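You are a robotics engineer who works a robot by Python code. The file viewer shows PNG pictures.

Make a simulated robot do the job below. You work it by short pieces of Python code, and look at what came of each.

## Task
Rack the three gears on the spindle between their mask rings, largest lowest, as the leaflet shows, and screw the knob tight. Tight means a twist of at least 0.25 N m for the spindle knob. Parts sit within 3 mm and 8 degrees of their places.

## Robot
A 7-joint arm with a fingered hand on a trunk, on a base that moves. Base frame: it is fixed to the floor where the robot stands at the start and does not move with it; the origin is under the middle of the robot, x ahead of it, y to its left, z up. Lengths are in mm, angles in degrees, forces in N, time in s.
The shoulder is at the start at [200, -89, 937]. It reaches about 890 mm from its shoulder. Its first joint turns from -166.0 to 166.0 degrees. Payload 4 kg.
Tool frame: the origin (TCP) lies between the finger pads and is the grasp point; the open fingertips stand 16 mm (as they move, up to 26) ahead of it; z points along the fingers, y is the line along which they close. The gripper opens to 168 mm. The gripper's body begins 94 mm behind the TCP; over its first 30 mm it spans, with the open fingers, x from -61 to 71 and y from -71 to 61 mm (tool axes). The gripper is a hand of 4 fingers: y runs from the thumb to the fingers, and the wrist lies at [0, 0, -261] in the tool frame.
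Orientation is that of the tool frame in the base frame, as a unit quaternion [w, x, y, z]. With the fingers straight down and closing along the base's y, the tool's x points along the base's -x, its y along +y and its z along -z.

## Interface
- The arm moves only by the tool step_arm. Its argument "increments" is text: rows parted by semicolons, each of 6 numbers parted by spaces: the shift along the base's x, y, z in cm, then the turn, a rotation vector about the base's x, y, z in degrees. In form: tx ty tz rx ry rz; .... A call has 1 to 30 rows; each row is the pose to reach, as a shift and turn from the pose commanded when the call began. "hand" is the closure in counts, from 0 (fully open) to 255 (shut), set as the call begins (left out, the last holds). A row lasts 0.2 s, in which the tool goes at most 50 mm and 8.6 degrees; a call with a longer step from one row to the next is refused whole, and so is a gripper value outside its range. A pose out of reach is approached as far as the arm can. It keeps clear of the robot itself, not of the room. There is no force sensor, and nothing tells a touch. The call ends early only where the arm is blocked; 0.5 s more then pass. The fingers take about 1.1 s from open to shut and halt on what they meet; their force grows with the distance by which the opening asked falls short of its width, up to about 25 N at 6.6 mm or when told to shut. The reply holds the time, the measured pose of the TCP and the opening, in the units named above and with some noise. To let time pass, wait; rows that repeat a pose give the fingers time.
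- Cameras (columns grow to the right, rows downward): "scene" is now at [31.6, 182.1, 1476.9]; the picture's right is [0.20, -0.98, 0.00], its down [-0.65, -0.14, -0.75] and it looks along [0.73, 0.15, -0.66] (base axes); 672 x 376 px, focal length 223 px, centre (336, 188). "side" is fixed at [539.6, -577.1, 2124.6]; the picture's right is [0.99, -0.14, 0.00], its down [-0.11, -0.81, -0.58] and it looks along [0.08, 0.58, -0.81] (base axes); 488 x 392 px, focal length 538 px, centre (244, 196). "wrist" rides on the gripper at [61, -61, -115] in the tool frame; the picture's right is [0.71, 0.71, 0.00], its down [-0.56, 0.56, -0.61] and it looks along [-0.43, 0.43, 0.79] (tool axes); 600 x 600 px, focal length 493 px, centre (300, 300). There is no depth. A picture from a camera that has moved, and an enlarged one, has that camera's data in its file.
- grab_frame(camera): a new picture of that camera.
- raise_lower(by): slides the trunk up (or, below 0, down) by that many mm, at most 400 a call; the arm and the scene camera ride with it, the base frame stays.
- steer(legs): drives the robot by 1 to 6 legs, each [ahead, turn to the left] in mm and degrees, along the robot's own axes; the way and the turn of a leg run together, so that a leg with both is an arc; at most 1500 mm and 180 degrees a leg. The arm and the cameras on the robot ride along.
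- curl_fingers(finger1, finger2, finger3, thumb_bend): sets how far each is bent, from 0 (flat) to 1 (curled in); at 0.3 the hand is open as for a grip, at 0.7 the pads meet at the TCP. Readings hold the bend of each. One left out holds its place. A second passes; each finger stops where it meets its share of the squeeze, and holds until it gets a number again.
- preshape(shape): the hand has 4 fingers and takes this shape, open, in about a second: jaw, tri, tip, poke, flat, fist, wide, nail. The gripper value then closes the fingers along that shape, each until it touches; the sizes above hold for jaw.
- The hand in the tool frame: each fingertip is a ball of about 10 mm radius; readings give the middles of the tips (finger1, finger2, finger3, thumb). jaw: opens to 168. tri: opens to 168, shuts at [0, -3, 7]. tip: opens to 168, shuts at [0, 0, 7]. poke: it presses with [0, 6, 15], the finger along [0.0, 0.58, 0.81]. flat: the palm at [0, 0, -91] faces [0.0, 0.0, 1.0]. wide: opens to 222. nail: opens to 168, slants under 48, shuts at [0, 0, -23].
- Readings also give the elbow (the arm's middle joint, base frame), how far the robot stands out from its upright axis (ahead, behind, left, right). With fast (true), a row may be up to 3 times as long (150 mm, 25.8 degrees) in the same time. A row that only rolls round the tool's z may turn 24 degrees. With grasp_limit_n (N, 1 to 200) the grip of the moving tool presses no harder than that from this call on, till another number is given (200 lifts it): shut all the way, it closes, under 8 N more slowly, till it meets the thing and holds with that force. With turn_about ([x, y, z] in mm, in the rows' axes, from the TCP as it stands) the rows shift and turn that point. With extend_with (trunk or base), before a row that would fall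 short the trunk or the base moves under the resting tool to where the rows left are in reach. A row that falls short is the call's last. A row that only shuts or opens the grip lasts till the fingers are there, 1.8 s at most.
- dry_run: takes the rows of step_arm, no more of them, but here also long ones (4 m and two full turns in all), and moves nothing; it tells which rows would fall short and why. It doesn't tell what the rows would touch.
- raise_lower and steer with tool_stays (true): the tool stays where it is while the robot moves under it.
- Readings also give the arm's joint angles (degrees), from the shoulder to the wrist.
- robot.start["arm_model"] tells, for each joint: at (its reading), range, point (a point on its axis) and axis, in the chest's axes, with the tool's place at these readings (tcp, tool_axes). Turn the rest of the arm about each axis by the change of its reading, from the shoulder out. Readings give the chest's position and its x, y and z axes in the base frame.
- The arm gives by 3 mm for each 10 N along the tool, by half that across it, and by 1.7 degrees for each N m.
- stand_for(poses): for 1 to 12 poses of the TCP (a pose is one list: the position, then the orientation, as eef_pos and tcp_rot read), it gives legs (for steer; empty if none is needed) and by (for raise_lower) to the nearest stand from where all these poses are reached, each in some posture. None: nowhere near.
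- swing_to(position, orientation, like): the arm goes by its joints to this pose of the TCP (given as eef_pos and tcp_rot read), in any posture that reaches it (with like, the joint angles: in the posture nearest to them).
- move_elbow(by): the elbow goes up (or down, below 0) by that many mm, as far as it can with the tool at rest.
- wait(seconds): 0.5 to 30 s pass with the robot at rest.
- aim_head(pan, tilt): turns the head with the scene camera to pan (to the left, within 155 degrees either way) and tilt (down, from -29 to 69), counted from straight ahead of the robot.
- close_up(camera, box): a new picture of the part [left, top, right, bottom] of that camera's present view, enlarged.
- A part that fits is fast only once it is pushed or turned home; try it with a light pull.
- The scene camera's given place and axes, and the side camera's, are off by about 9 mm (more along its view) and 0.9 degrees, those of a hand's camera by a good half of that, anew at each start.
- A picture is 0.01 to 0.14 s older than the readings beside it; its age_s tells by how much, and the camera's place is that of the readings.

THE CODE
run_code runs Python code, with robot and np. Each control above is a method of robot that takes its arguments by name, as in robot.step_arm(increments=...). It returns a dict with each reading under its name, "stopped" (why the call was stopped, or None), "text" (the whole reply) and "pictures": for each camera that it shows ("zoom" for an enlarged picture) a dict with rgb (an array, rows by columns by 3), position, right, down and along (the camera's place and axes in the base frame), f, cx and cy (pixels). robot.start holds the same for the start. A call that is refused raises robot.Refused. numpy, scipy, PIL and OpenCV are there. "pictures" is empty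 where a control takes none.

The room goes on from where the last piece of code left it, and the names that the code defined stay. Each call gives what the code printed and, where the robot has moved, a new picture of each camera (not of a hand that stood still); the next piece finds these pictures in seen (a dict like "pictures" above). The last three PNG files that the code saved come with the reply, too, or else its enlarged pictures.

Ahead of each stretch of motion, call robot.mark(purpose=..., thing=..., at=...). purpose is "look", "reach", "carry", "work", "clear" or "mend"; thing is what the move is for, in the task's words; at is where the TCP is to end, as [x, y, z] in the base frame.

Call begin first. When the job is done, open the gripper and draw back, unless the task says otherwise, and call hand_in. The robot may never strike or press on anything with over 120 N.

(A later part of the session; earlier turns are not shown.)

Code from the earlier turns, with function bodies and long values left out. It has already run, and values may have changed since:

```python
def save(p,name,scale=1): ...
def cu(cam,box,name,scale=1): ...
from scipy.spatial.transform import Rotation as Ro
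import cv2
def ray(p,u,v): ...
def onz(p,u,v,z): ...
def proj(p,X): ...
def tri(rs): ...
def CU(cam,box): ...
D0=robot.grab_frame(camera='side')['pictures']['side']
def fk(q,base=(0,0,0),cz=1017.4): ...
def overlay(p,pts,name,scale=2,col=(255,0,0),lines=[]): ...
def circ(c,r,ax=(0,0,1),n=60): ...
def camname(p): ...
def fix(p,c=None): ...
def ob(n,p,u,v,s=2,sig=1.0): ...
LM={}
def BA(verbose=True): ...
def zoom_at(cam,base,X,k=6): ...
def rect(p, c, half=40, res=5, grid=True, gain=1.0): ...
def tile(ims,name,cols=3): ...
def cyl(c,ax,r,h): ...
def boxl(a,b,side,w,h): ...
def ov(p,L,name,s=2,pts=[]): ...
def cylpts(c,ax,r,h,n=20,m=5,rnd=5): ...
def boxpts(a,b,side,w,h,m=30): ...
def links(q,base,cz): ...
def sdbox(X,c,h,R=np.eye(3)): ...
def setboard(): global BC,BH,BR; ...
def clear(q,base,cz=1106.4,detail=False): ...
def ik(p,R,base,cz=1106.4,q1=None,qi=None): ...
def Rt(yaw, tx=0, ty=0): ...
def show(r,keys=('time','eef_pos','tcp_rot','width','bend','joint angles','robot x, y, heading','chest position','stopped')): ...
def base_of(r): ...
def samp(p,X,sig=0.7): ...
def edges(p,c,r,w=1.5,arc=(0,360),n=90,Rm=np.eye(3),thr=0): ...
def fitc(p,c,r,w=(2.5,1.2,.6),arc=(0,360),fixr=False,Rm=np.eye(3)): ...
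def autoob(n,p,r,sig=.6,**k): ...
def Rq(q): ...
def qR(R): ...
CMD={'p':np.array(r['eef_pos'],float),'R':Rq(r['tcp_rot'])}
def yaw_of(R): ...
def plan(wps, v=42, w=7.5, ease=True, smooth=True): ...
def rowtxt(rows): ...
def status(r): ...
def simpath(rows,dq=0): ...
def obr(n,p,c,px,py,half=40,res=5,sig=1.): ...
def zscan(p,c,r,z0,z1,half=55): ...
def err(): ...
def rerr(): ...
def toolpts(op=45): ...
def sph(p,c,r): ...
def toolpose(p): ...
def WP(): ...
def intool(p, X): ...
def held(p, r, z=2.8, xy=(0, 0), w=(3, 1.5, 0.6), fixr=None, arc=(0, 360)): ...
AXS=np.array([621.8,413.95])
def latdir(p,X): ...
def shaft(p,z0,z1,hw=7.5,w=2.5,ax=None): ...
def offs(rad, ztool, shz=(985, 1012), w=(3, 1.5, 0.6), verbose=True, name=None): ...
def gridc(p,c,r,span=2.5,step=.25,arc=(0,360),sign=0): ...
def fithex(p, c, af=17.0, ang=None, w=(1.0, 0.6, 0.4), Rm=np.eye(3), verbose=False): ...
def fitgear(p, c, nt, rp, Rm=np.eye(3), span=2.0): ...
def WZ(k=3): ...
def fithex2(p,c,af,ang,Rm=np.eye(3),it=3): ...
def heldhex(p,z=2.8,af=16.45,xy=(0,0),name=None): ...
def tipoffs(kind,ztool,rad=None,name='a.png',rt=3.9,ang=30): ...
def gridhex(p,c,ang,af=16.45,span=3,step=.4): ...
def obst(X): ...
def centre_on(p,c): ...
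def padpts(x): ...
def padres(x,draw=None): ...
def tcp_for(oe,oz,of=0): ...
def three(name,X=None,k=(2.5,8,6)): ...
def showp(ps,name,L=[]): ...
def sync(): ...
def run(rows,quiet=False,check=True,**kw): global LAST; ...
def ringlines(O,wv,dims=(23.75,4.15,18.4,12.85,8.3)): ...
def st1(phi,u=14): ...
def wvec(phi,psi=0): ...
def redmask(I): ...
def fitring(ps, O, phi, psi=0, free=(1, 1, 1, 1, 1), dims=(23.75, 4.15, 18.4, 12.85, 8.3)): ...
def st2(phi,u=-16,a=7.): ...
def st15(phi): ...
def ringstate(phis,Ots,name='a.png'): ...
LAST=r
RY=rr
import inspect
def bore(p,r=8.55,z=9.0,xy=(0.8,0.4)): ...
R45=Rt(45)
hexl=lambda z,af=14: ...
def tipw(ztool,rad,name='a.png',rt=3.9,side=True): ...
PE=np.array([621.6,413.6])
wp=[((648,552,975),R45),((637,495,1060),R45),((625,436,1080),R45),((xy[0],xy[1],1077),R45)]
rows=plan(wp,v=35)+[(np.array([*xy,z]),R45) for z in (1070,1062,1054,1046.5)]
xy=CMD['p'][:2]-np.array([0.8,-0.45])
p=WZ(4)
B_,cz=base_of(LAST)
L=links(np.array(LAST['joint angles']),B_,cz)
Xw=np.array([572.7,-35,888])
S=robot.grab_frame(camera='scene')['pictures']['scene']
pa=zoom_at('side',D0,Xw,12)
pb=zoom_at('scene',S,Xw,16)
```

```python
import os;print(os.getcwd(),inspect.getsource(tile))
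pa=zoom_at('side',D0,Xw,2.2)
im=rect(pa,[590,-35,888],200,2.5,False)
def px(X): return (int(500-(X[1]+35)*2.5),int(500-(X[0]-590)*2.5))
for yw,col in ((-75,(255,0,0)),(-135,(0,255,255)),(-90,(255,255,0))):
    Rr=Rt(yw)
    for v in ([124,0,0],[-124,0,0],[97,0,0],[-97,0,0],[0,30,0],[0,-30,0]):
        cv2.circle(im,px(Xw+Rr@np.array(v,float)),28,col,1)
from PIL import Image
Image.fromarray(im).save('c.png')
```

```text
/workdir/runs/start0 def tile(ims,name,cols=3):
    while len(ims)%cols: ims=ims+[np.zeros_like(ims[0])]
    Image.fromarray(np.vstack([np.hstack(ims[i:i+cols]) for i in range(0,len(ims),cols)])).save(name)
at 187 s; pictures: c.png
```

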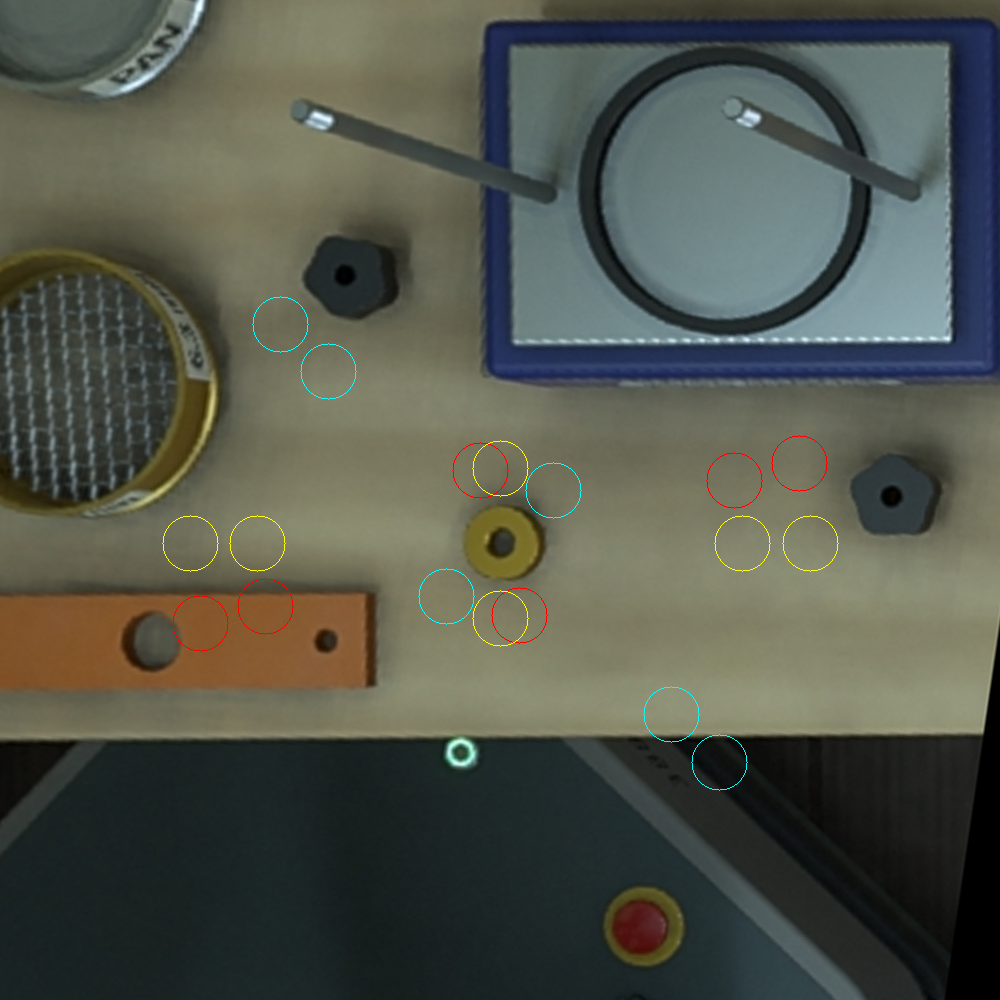

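```python
x,y=CMD['p'][:2];Rw=Rt(9.5)
wp=[((x,y,1048),R45),((626,400,1074),Rt(44)),((652,270,1066),Rt(34)),((645,130,1035),Rt(22)),((598,10,985),Rt(12)),((574,-33,952),Rw)]
rows=plan(wp,v=44);print(len(rows))
d=robot.dry_run(increments=rowtxt(rows+[(np.array([572.7,-35,920]),Rw),(np.array([572.7,-35,888]),Rw)]));print(d['text'])
B_,cz=base_of(LAST)
for q1 in (90,110,130,150):
    q,e=ik(np.array([572.7,-35,890]),Rw,B_,cz,q1=q1,qi=np.array([q1,0,10,120,0,50,-165.]));print(q1,np.round(q),round(e,1),clear(q,B_,cz,True)[:3])
```

```text
14
every row is in reach
fingertips at the last pose, as now bent (base frame): [[551.0, -38.0, 882.0], [569.0, -16.0, 881.0], [591.0, -32.0, 881.0], [576.0, -57.0, 882.0]]
90 [  90.   24.   14.  125.   -0.   41. -167.] 0.0 [(4.9, (6, 'shaker')), (59.3, (6, 'rod')), (85.7, (4, 'rod'))]
110 [ 110.   -6.   13.  127.   -0.   40. -157.] 0.0 [(4.9, (6, 'shaker')), (59.3, (6, 'rod')), (86.3, (4, 'rod'))]
130 [ 130.  -36.   16.  122.   -0.   42. -147.] 0.0 [(4.9, (6, 'shaker')), (59.3, (6, 'rod')), (88.1, (4, 'rod'))]
150 [ 150.  -62.   24.  110.   -0.   46. -141.] 0.0 [(4.9, (6, 'shaker')), (59.3, (6, 'rod')), (90.2, (4, 'rod'))]
at 187 s; pictures: scene, wrist, side
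```

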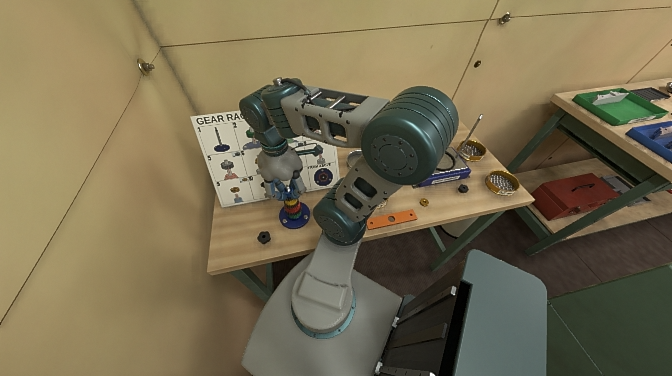

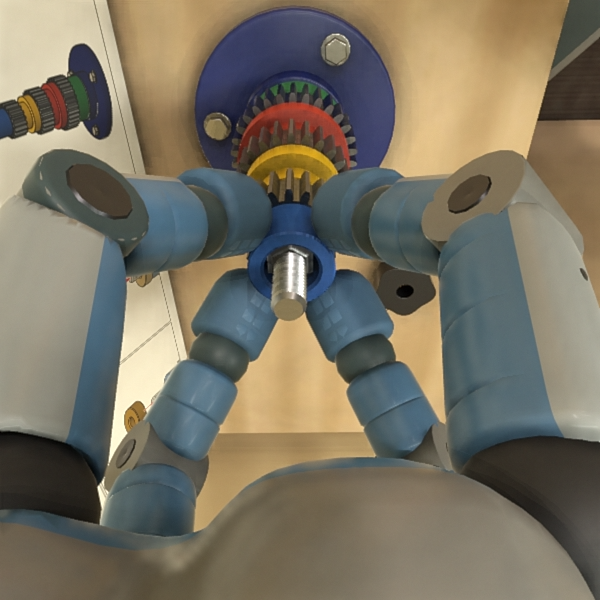

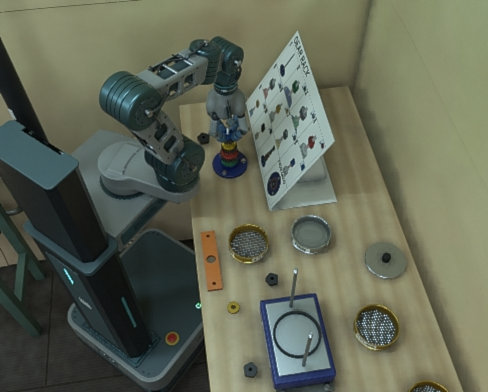

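```python
robot.mark(purpose='clear',thing='blue mask ring',at=[626,400,1074])
r=run([(CMD['p'],CMD['R'])],hand=172,quiet=True)
run(rows[:2],quiet=True)
robot.mark(purpose='reach',thing='washer',at=[572.7,-35,892])
r=run(rows[2:])
r=robot.preshape(shape='nail');LAST=r;status(r)
```

```text
t 191.6 pos [572.8, -33.9, 952.6] err [-1.2 -0.9  0.6] roterr [-0.12  0.1  -0.32] w 54.6 bend [0.57, 0.57, 0.57, 0.57] q [128.0, -33.5, 7.8, 119.1, 0.4, 53.2, -147.3] cz 1100.3 
 tips [[37.0, -0.2, 7.0], [1.1, 36.8, 6.9], [-37.1, -0.3, 7.2], [0.3, -37.3, 6.0]] [(23.3, (6, 'shaker')), (59.9, (6, 'rod')), (111.3, (4, 'rod'))]
t 192.5 pos [572.9, -33.9, 952.7] err [-1.1 -0.9  0.7] roterr [-0.01  0.11 -0.32] w 168.0 bend [0.09, 0.31, 0.07, 0.3] q [127.9, -33.4, 7.8, 119.0, 0.3, 53.3, -147.3] cz 1100.3 
 tips [[119.5, -0.4, -8.4], [-0.4, 91.9, 7.2], [-120.7, -0.2, -10.3], [0.0, -92.3, 6.4]] [(23.1, (6, 'shaker')), (59.4, (6, 'rod')), (111.2, (4, 'rod'))]
at 192 s; pictures: scene, wrist, side
```

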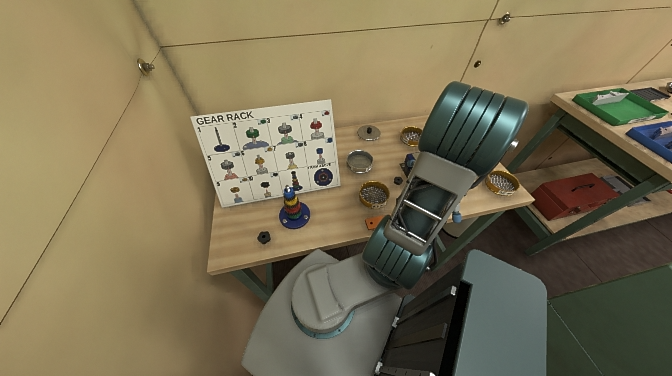

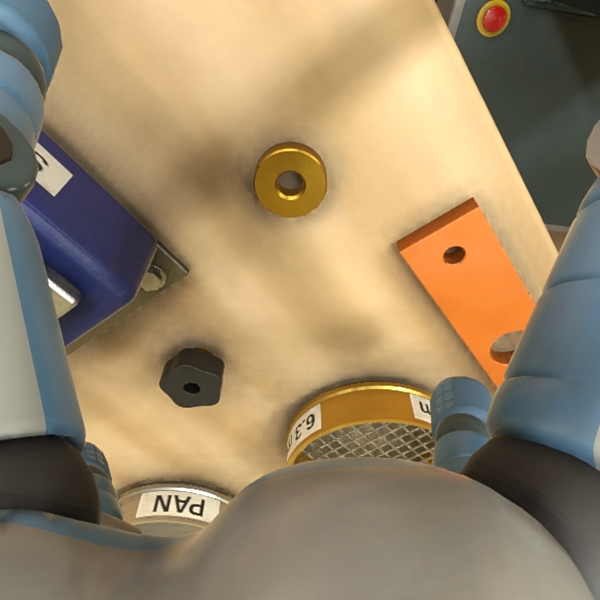

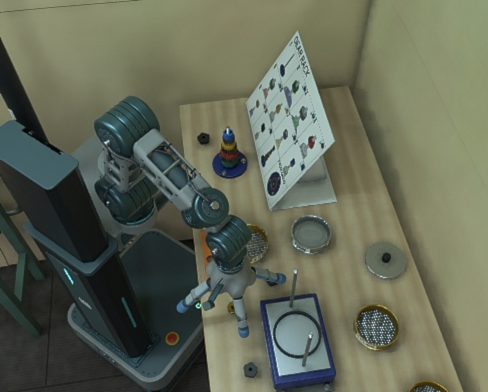

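```python
W=WP();p=zoom_at('wrist',W,Xw,6)
c=gridc(p,Xw,15,3,.3);c,rr,e,m=fitc(p,c,15,w=(.9,.5));print(c,rr,e,m,intool(p,c),toolpose(p)[0])
c2,r2,e2,m2=fitc(p,c,6.2,w=(.5,.4));print(c2,r2,e2)
c3,r3,e3,m3=fitc(p,c-[0,0,.8],5.3,w=(.5,.4));print(c3,r3,e3)
print(zscan(p,c,rr,875,892))
pk=zoom_at('wrist',W,LM['knob2'],6)
ck=gridc(pk,LM['knob2'],4.2,4,.3);print(fitc(pk,ck,4.2,w=(.9,.5)))
Wf=fix(W)
for n,(u,v,z) in dict(flange=(189,272,882),corner_top=(156,240,925),c2=(135,298,900),bar=(398,242,889.4)).items(): print(n,onz(Wf,u,v,z))
showp([p,pk,zoom_at('side',D0,np.array([*AXS,975]),6)],'a.png')
```

```text
[574.55 -35.55 888.  ] 14.908916372972236 0.018994414325420872 90 [-0.29 -2.15 66.17] [574.12 -33.38 954.17]
[574.73 -35.31 888.  ] 6.385298519553817 0.013289031131564516
[574.67 -35.38 887.2 ] 5.375211320647544 0.01385994190671052
[(880.4, 68), (881.0, 21), (887.9, 122), (890.2, 116)]
(array([680.34,  21.81, 899.84]), np.float64(4.3982857476816095), 0.028801504389481314, 90)
flange [641.4  -25.68 882.  ]
corner_top [614.3  -59.93 925.  ]
c2 [659.43 -36.79 900.  ]
bar [552.06  12.84 889.4 ]
at 192 s; pictures: a.png
```

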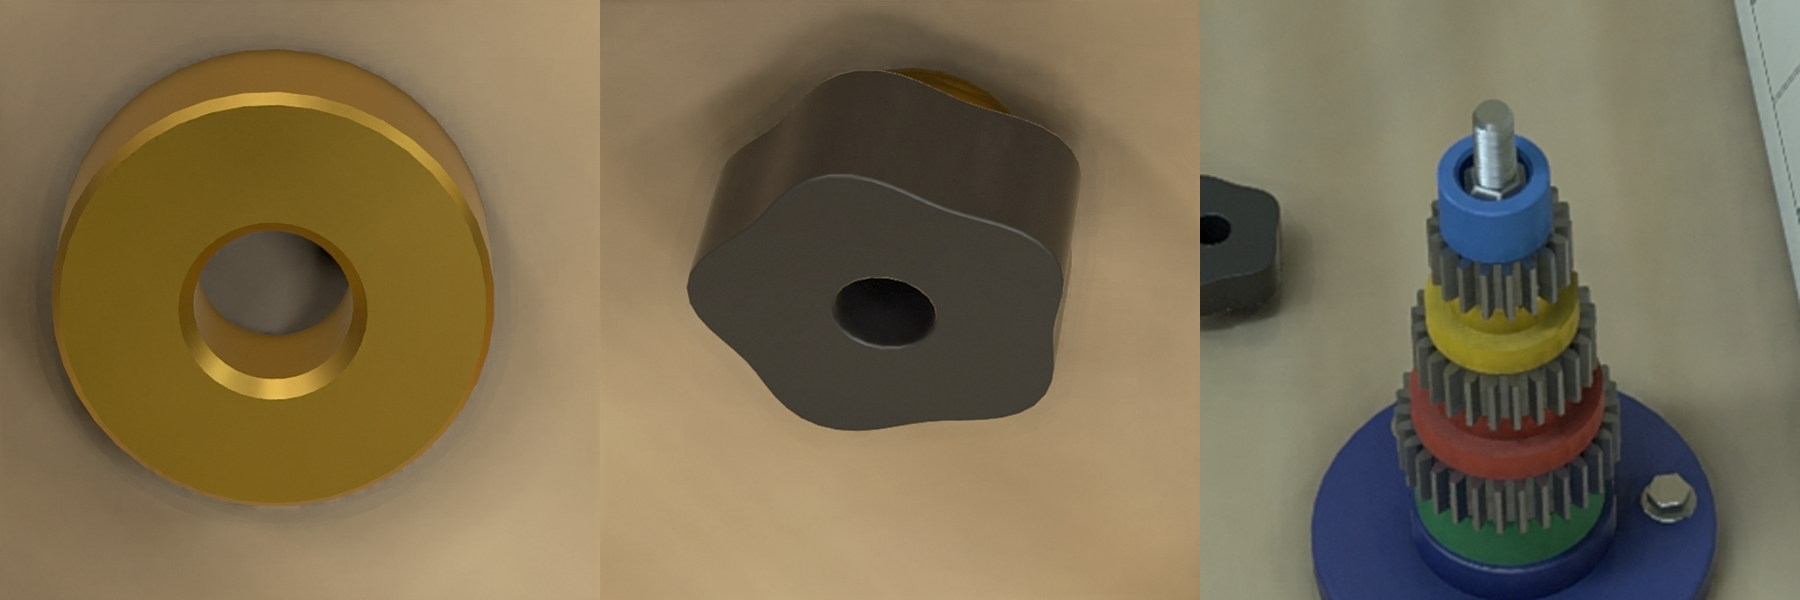

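```python
P=np.array([574.7,-34.5,0])
r=run([(P+[0,0,z],Rw) for z in (948,941,933,925,918,914)],hand=191)
W=WP();p=zoom_at('wrist',W,Xw,3)
c=gridc(p,Xw,15,3,.3);c,rr,e,m=fitc(p,c,15,w=(.9,.5));print(c,rr,e,m,intool(p,c),toolpose(p)[0])
ps=[p,zoom_at('side',D0,Xw+[20,0,15],4)];showp(ps,'a.png')
```

```text
t 194.2 pos [573.7, -35.6, 913.8] err [-1.  -1.1 -0.2] roterr [-0.01  0.11 -0.32] w 56.1 bend [0.05, 0.58, 0.05, 0.45] q [127.6, -33.1, 12.6, 121.5, 0.2, 46.0, -147.3] cz 1100.3 
 tips [[123.2, -0.3, -12.5], [-0.3, 39.2, -7.9], [-123.9, 0.2, -13.1], [0.2, -33.5, -19.5]] [(7.4, (6, 'shaker')), (57.9, (6, 'rod')), (92.1, (4, 'rod'))]
[572.   -37.02 888.  ] 14.652534754167652 0.03665370062777636 90 [ 2.18 -2.71 26.15] [573.9  -33.95 914.14]
at 194 s; pictures: scene, wrist, side, a.png
```

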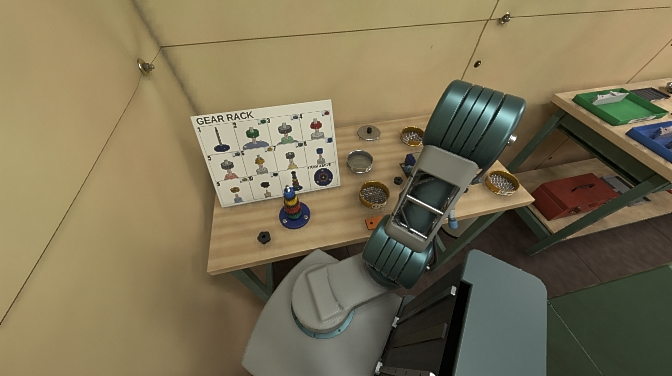

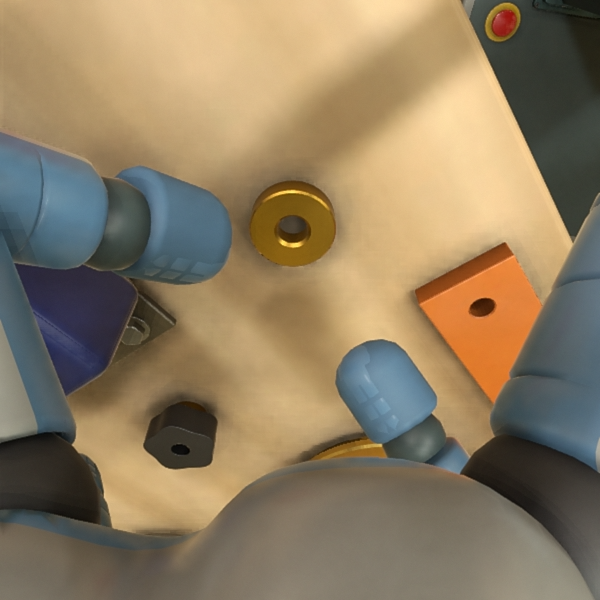

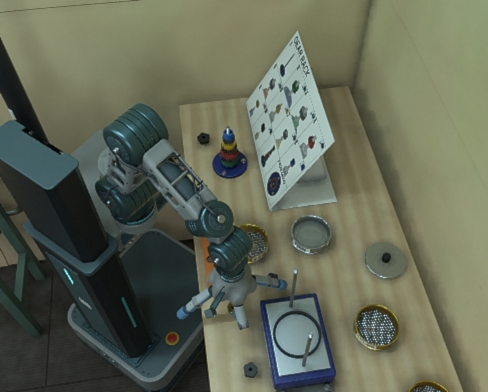

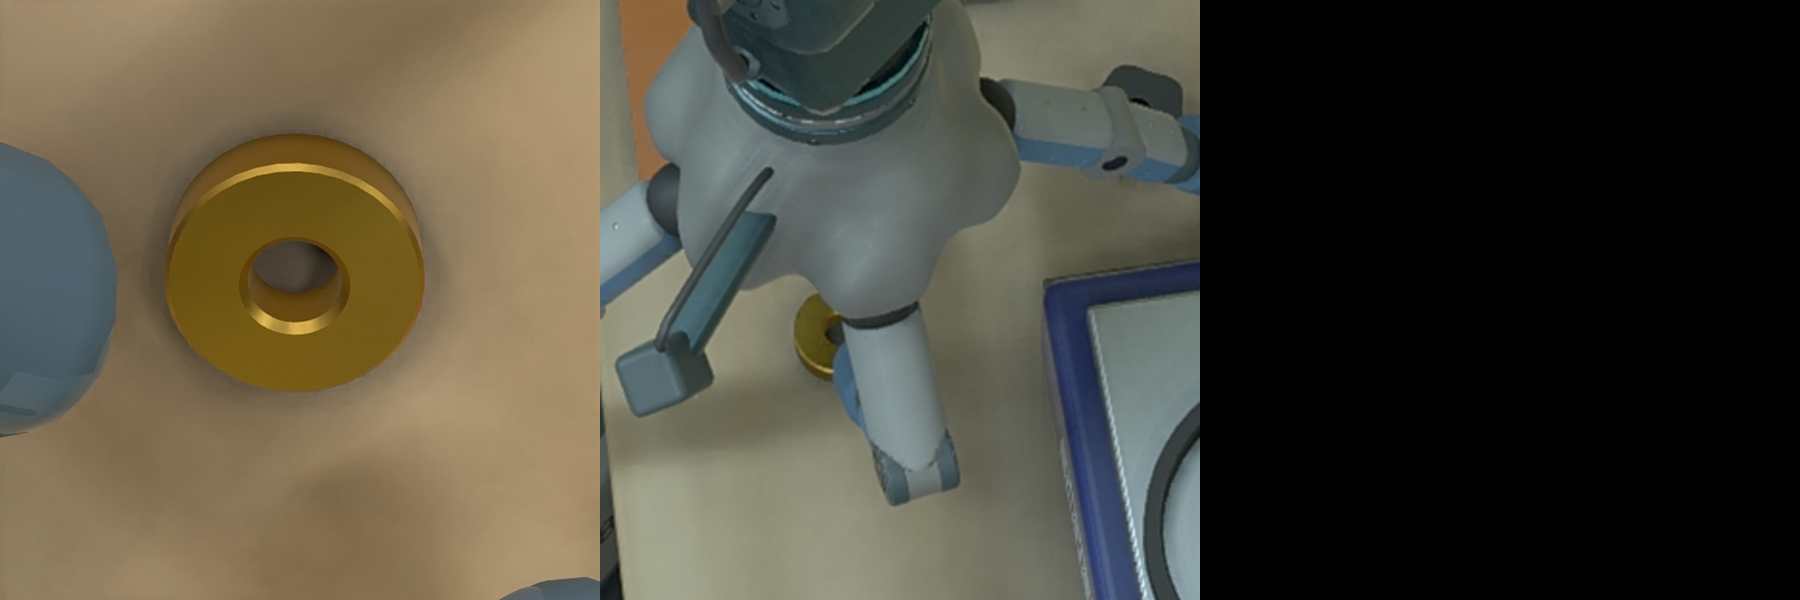

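```python
g=robot.grab_frame(camera='wrist');print(g['text']);
print(robot.dry_run(increments='0 0 0 0 0 0')['text'])
print(LAST['text'])
```

```text
taken
every row is in reach
fingertips at the last pose, as now bent (base frame): [[452.0, -54.0, 927.0], [569.0, -3.0, 936.0], [697.0, -15.0, 927.0], [580.0, -66.0, 936.0]]
time: 194.2
eef_pos: [573.7, -35.6, 913.8]
tcp_rot: [-0.001, -0.08, 0.997, 0.0]
width: 56.1
shape: nail
bend: [0.05, 0.58, 0.05, 0.45]
fingertips: [[123.2, -0.3, -12.5], [-0.3, 39.2, -7.9], [-123.9, 0.2, -13.1], [0.2, -33.5, -19.5]]
joint angles: [127.6, -33.1, 12.6, 121.5, 0.2, 46.0, -147.3]
elbow: [418.1, 136.4, 1349.5]
joints allow a turn about the tool's z of: [340.0, -20.0]
trunk travel left (down, up): [-585.0, 5.0]
robot x, y, heading: [293.0, 327.4, 46.4]
stands out: [260.0, 263.0, 267.0, 544.0]
chest position: [291.4, 325.6, 1100.3]
chest axes: [[0.686, 0.7276, 0.0001], [-0.7276, 0.686, 0.0001], [0.0, -0.0001, 1.0]]
head pan, tilt: [-60.0, 52.0]
at 194 s; pictures: scene, wrist, side
```

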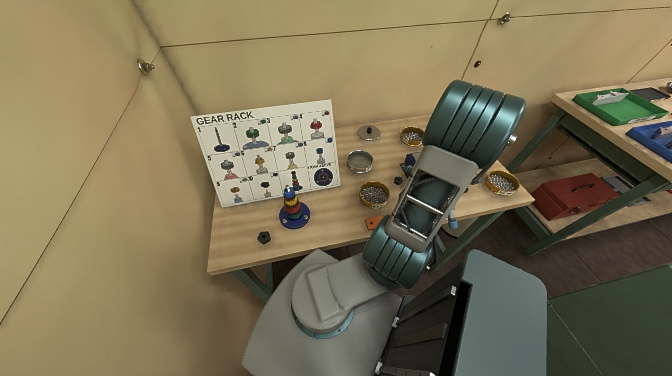

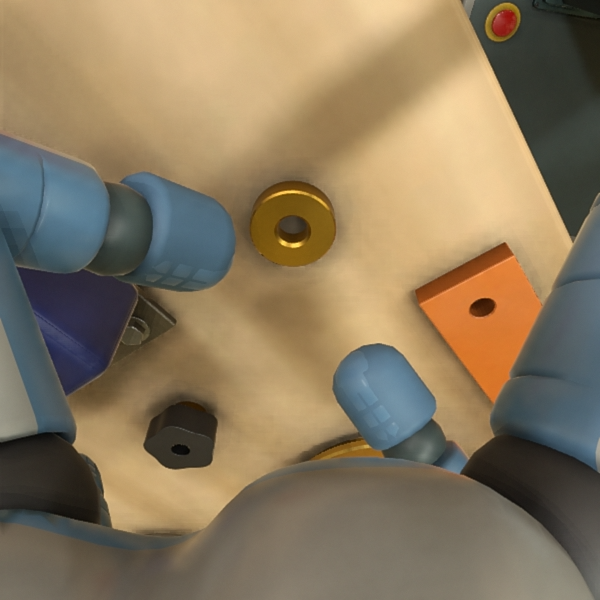

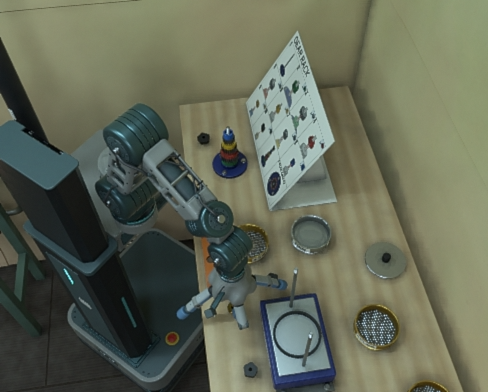

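```python
R9=Rt(9.0);Rn=Ro.from_rotvec(R9[:,1]*np.radians(-4.5)).as_matrix()@R9
Wc=np.array([574.16,-35.93,882.0]);Pn=Wc-Rn@np.array([0.7,-0.8,-16]);print(Pn)
rows=plan([(Pn+[0,0,24],Rn),(Pn+[0,0,9],Rn)],v=12,w=2.5)
print(len(rows),robot.dry_run(increments=rowtxt(rows))['text'])
r=run(rows)
W=WP();p=zoom_at('wrist',W,Xw,2.5)
c=gridc(p,Xw,15,4,.3);c,rr,e,m=fitc(p,c,15,w=(.9,.5));o_=np.array(fix(p)['position']);c=o_+(c-o_)*15/rr;print(c,rr,e,m,intool(p,c),toolpose(p)[0])
ps=[p,zoom_at('side',D0,Xw+[20,0,15],4),zoom_at('side',D0,np.array([690,-10,900]),8)];showp(ps,'a.png')
```

```text
[575.96 -34.83 866.1 ]
5 every row is in reach
fingertips at the last pose, as now bent (base frame): [[453.0, -54.0, 878.0], [569.0, -4.0, 897.0], [697.0, -16.0, 897.0], [579.0, -67.0, 897.0]]
t 195.8 pos [575.8, -37.0, 875.6] err [-0.16 -2.17  0.5 ] roterr [-0.01  0.24 -0.39] w 42.4 bend [0.03, 0.66, 0.03, 0.45] q [129.6, -31.7, 17.7, 124.6, -4.6, 35.5, -147.2] cz 1100.3 
 tips [[125.0, -0.5, -13.1], [-0.3, 30.8, -22.6], [-125.6, 0.2, -12.9], [-0.8, -31.7, -22.8]] [(-1.0, (6, 'shaker')), (58.2, (6, 'rod')), (100.4, (4, 'rod'))]
[573.93 -35.   885.4 ] 14.624972171721497 0.056693421866836693 90 [  1.49  -0.23 -10.08] [576.09 -34.44 875.46]
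at 196 s; pictures: scene, wrist, side, a.png
```

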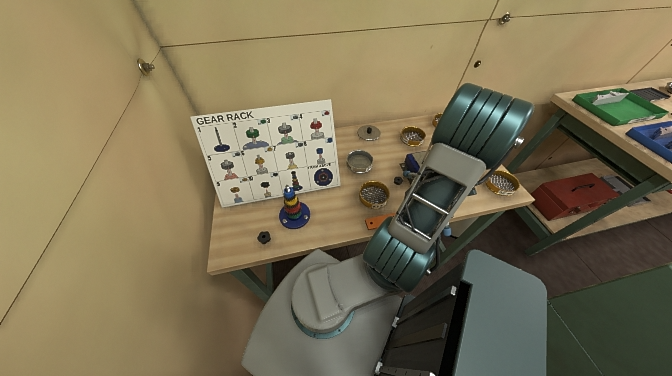

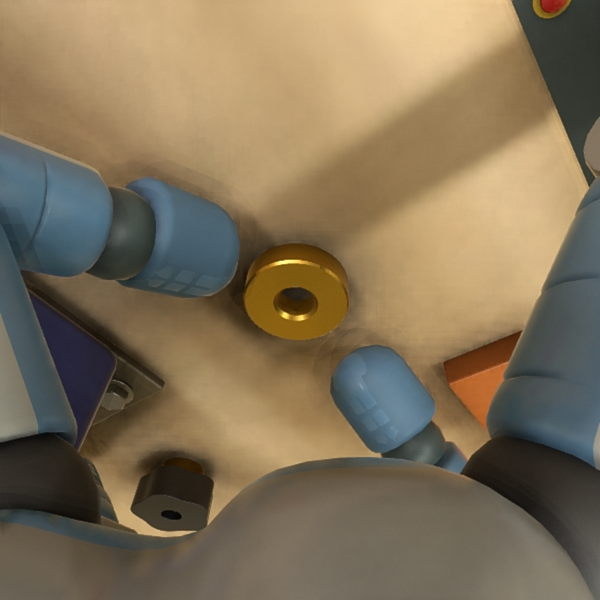

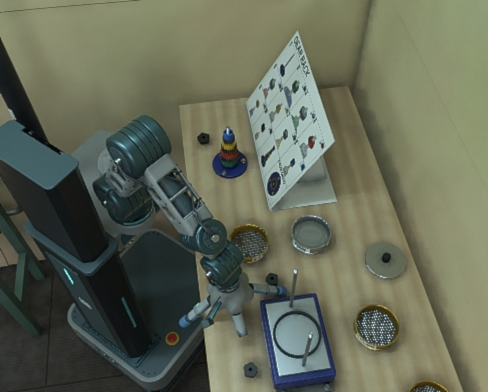

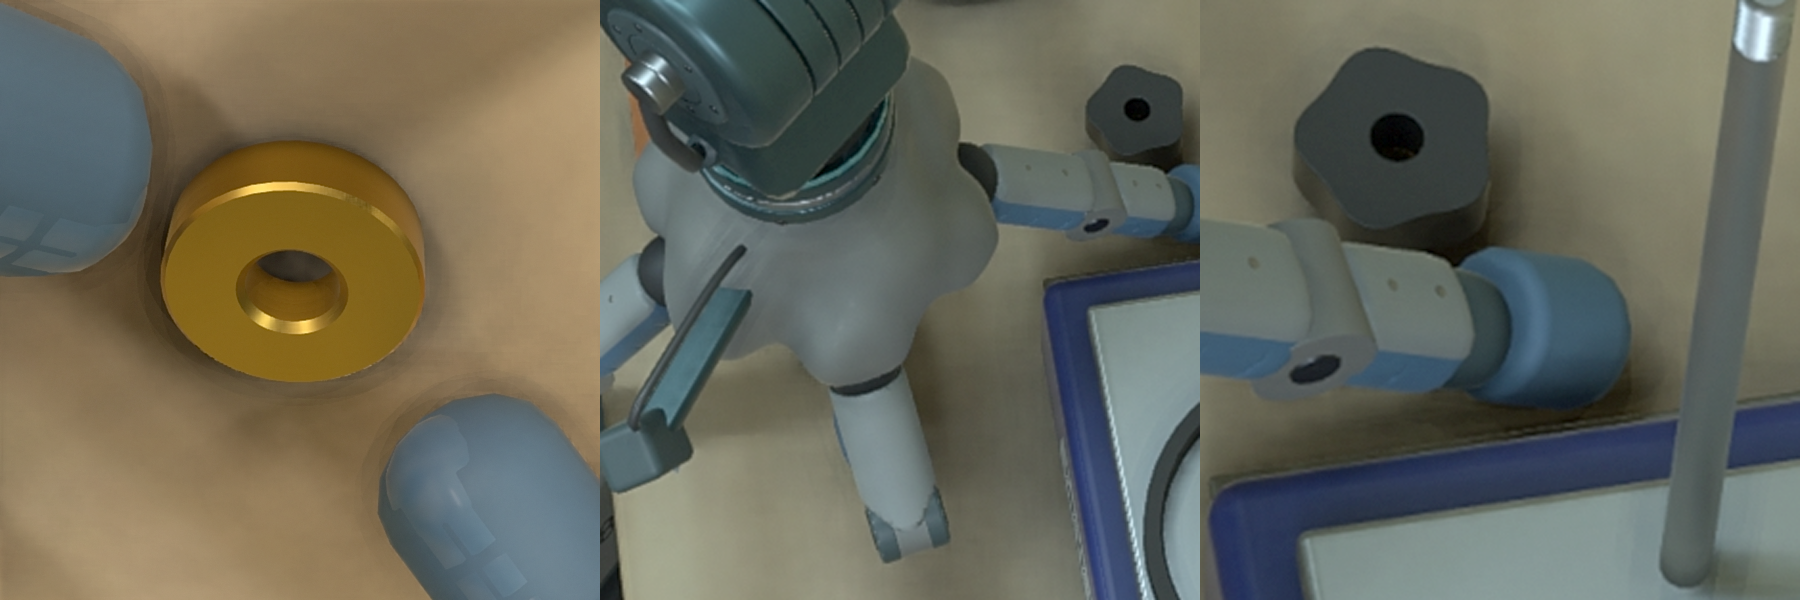

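```python
P=CMD['p'].copy()+np.array([-0.1,0.3,0]);P[2]=866.5
r=run([(P+[0,0,3.5],Rn),(P,Rn)])
def washer(name=None,k=2.5):
    W=WP();T,R=toolpose(W);X=T+R@np.array([0.8,-0.5,-17.]);p=zoom_at('wrist',W,X,k)
    c=gridc(p,X,15,4,.3);c,rr,e,m=fitc(p,c,15,w=(.9,.5));o_=np.array(fix(p)['position']);c=o_+(c-o_)*15/rr;print(c,rr,e,m,intool(p,c),toolpose(p)[0]);return p
p=washer()
```

```text
t 196.5 pos [576.0, -34.8, 866.5] err [ 0.14 -0.27  0.  ] roterr [-0.24  0.11 -0.17] w 42.6 bend [0.03, 0.66, 0.03, 0.45] q [129.4, -31.6, 18.8, 125.0, -4.4, 33.9, -147.2] cz 1100.3 
 tips [[125.0, -0.5, -13.1], [-0.3, 30.8, -22.6], [-125.6, 0.2, -12.9], [-0.8, -31.7, -22.8]] [(-0.7, (6, 'shaker')), (58.3, (6, 'rod')), (100.2, (4, 'rod'))]
[573.5 -35.3 885.7] 15.085009807636153 0.055802187615232944 87 [  1.66  -0.54 -17.61] [576.36 -34.4  868.25]
at 197 s; pictures: scene, wrist, side, 563_zoom.png
```

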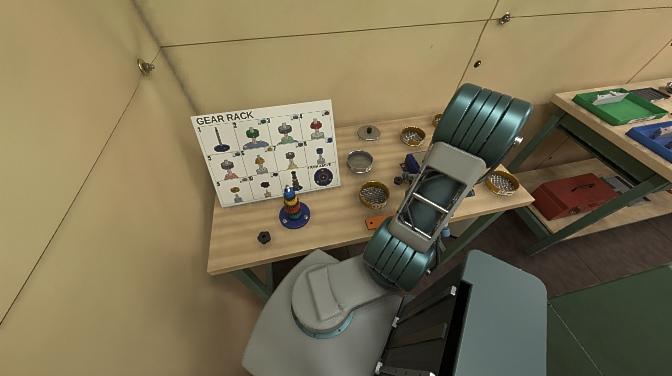

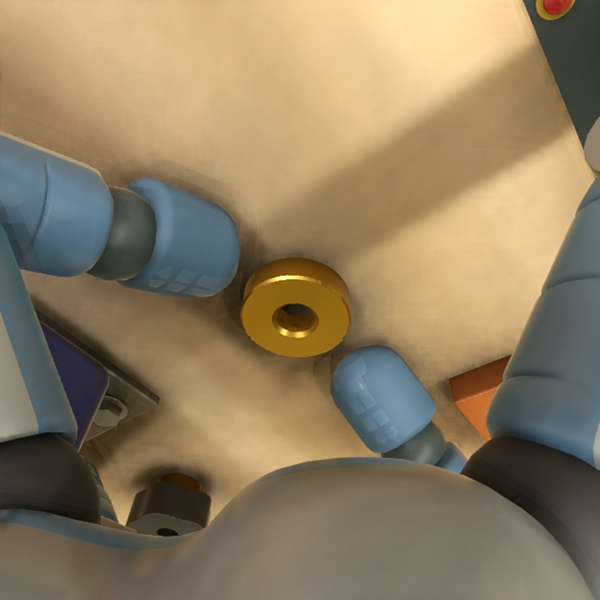

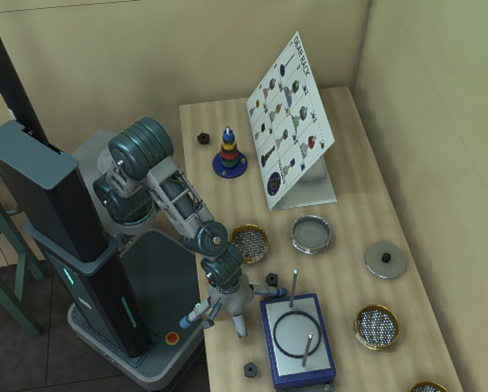

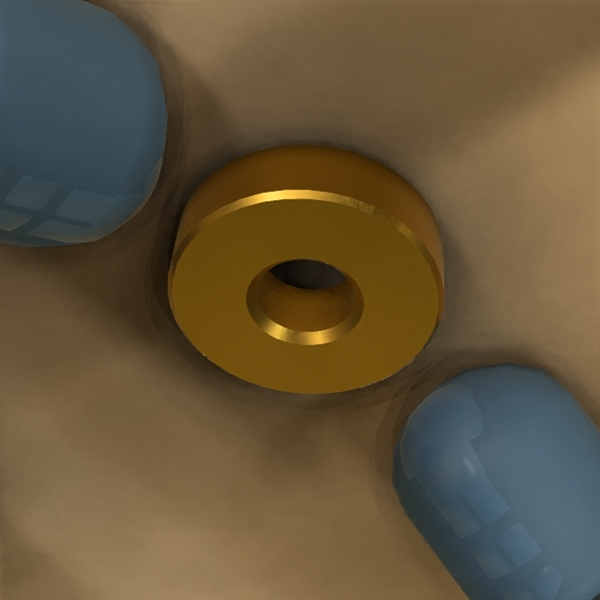

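```python
r=run([(CMD['p'],Rn)],hand=255,grasp_limit_n=5)
p=washer()
ps=[p,zoom_at('side',D0,Xw+[20,0,15],4),zoom_at('side',D0,np.array([690,-10,900]),8)];showp(ps,'a.png')
```

```text
t 197.2 pos [576.3, -33.2, 866.4] err [ 0.44  1.33 -0.1 ] roterr [-0.12  0.12 -0.28] w 26.9 bend [0.03, 0.71, 0.03, 0.47] q [129.4, -31.7, 18.9, 125.0, -4.4, 33.8, -147.2] cz 1100.2 
 tips [[125.0, -0.5, -13.1], [-0.5, 23.3, -22.6], [-125.6, 0.2, -12.9], [-0.3, -23.1, -22.3]] [(-0.3, (6, 'shaker')), (58.0, (6, 'rod')), (99.7, (4, 'rod'))]
[574.49 -35.02 885.48] 15.208260469998754 0.07149636576988323 83 [  1.82  -0.95 -18.41] [577.49 -33.62 867.26]
at 197 s; pictures: scene, wrist, side, a.png
```

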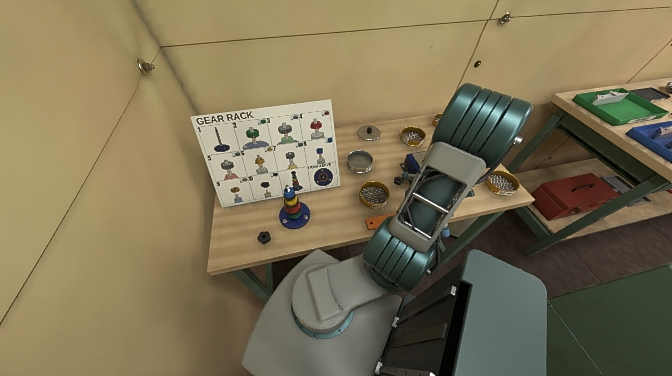

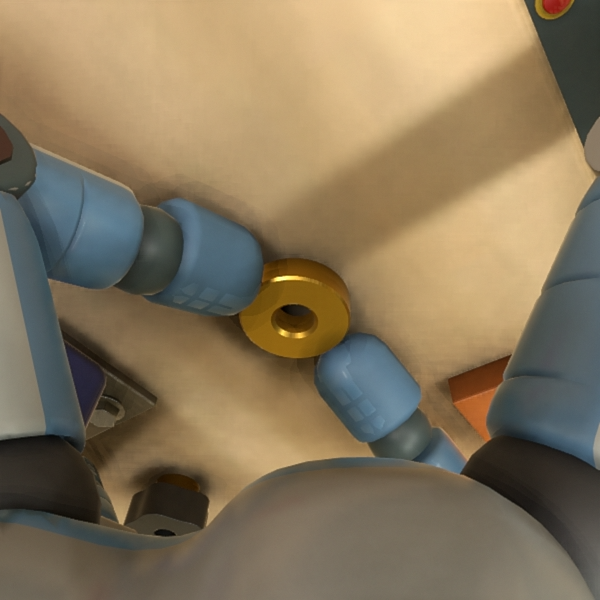

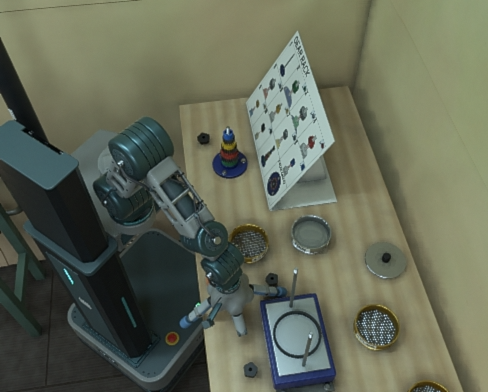

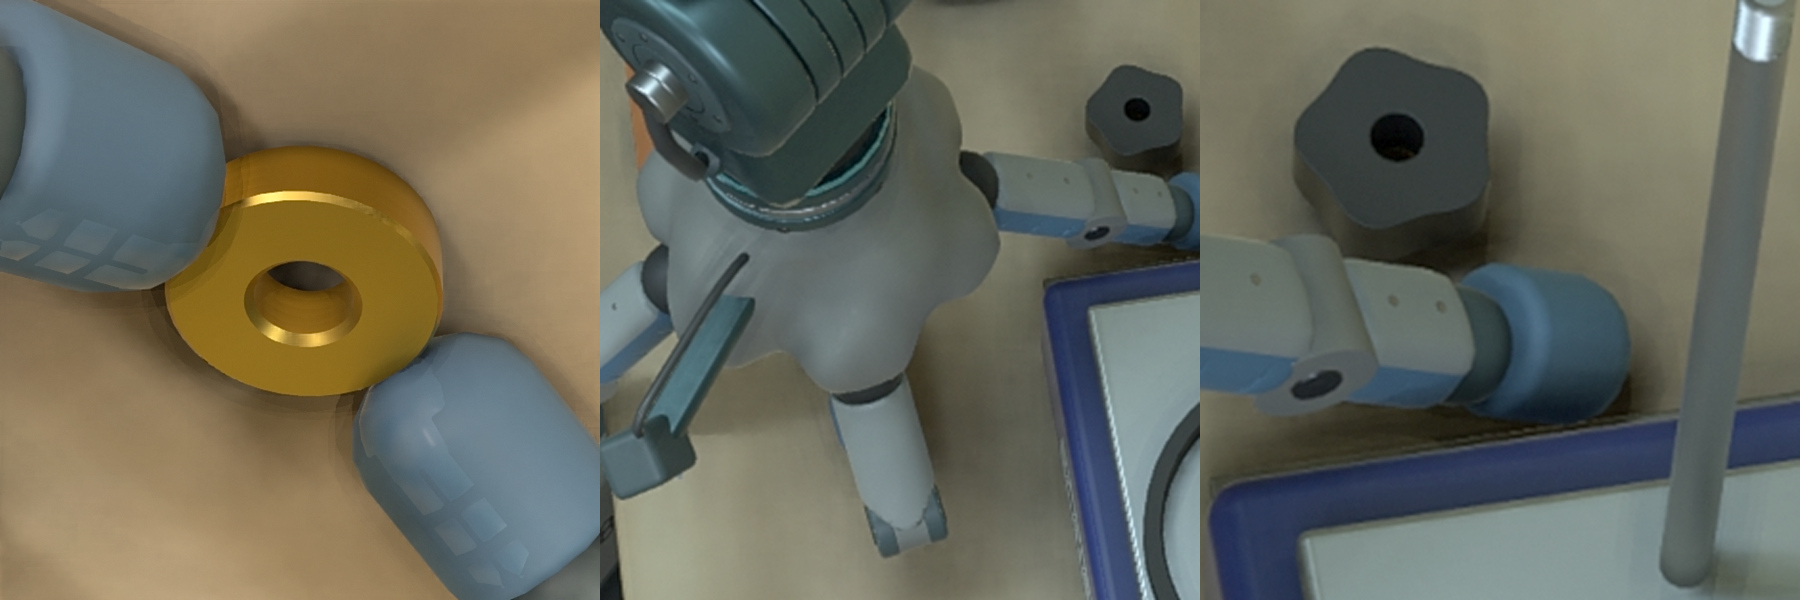

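```python
robot.mark(purpose='carry',thing='washer',at=[622,413.5,1012])
P=CMD['p'].copy()
r=run([(P+[0,0,8],Rn),(P+[0,0,16],Rn)])
p=washer()
```

```text
t 198.1 pos [576.4, -33.4, 883.5] err [0.54 1.13 1.  ] roterr [-0.12  0.12 -0.28] w 21.5 bend [0.13, 0.73, 0.13, 0.5] q [129.3, -31.5, 16.2, 124.7, -4.7, 36.8, -147.0] cz 1100.2 
 tips [[114.7, 0.1, -5.3], [-0.6, 18.1, -24.5], [-114.6, 0.8, -5.5], [-0.6, -19.3, -23.7]] [(3.1, (6, 'shaker')), (58.4, (6, 'rod')), (100.7, (4, 'rod'))]
[574.65 -38.7  900.68] 14.918579451836383 0.21802740118511182 72 [  2.35  -3.76 -16.68] [577.65 -34.46 884.21]
at 198 s; pictures: scene, wrist, side, 575_zoom.png
```

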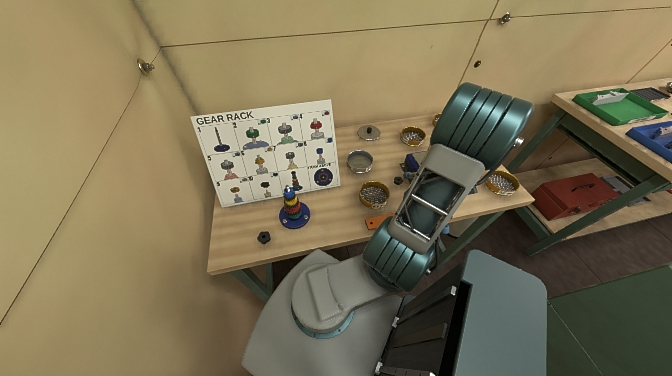

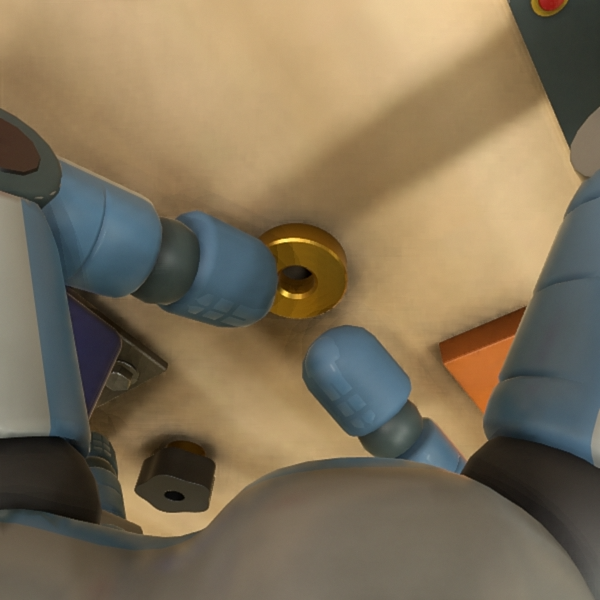

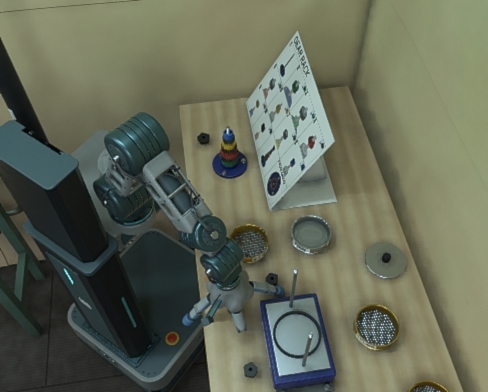

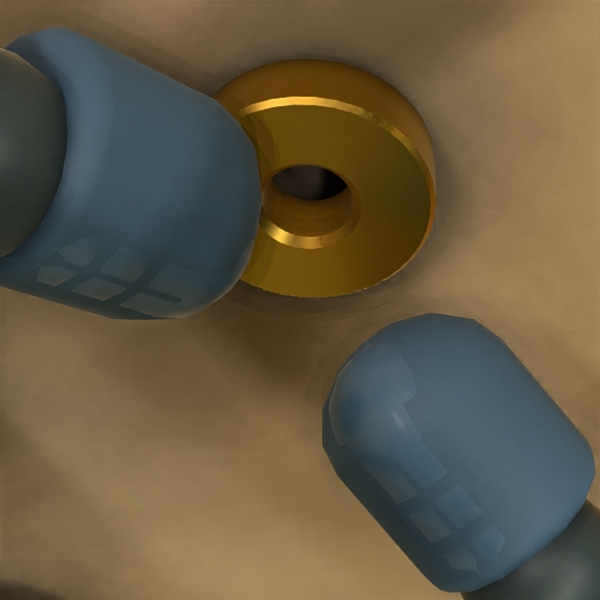

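```python
W=WP();p=zoom_at('wrist',W,Xw,2.5)
c=gridc(p,Xw-[0,0,2],15,6,.3);c,rr,e,m=fitc(p,c,15,w=(.9,.5));o_=np.array(fix(p)['position']);c=o_+(c-o_)*15/rr;print(c,rr,e,m,intool(p,c),toolpose(p)[0])
print(robot.dry_run(increments='0 0 0 0 0 0')['text'])
ps=[p,zoom_at('side',D0,Xw+[0,0,5],8),zoom_at('side',D0,np.array([690,-10,900]),8)];showp(ps,'a.png')
```

```text
[574.93 -36.33 886.14] 15.018414154535845 0.06220125001861773 84 [ 2.82 -1.46 -2.13] [577.65 -34.44 884.23]
every row is in reach
fingertips at the last pose, as now bent (base frame): [[453.0, -53.0, 885.0], [572.0, -23.0, 905.0], [697.0, -16.0, 904.0], [575.0, -45.0, 905.0]]
at 199 s; pictures: scene, wrist, side, a.png
```

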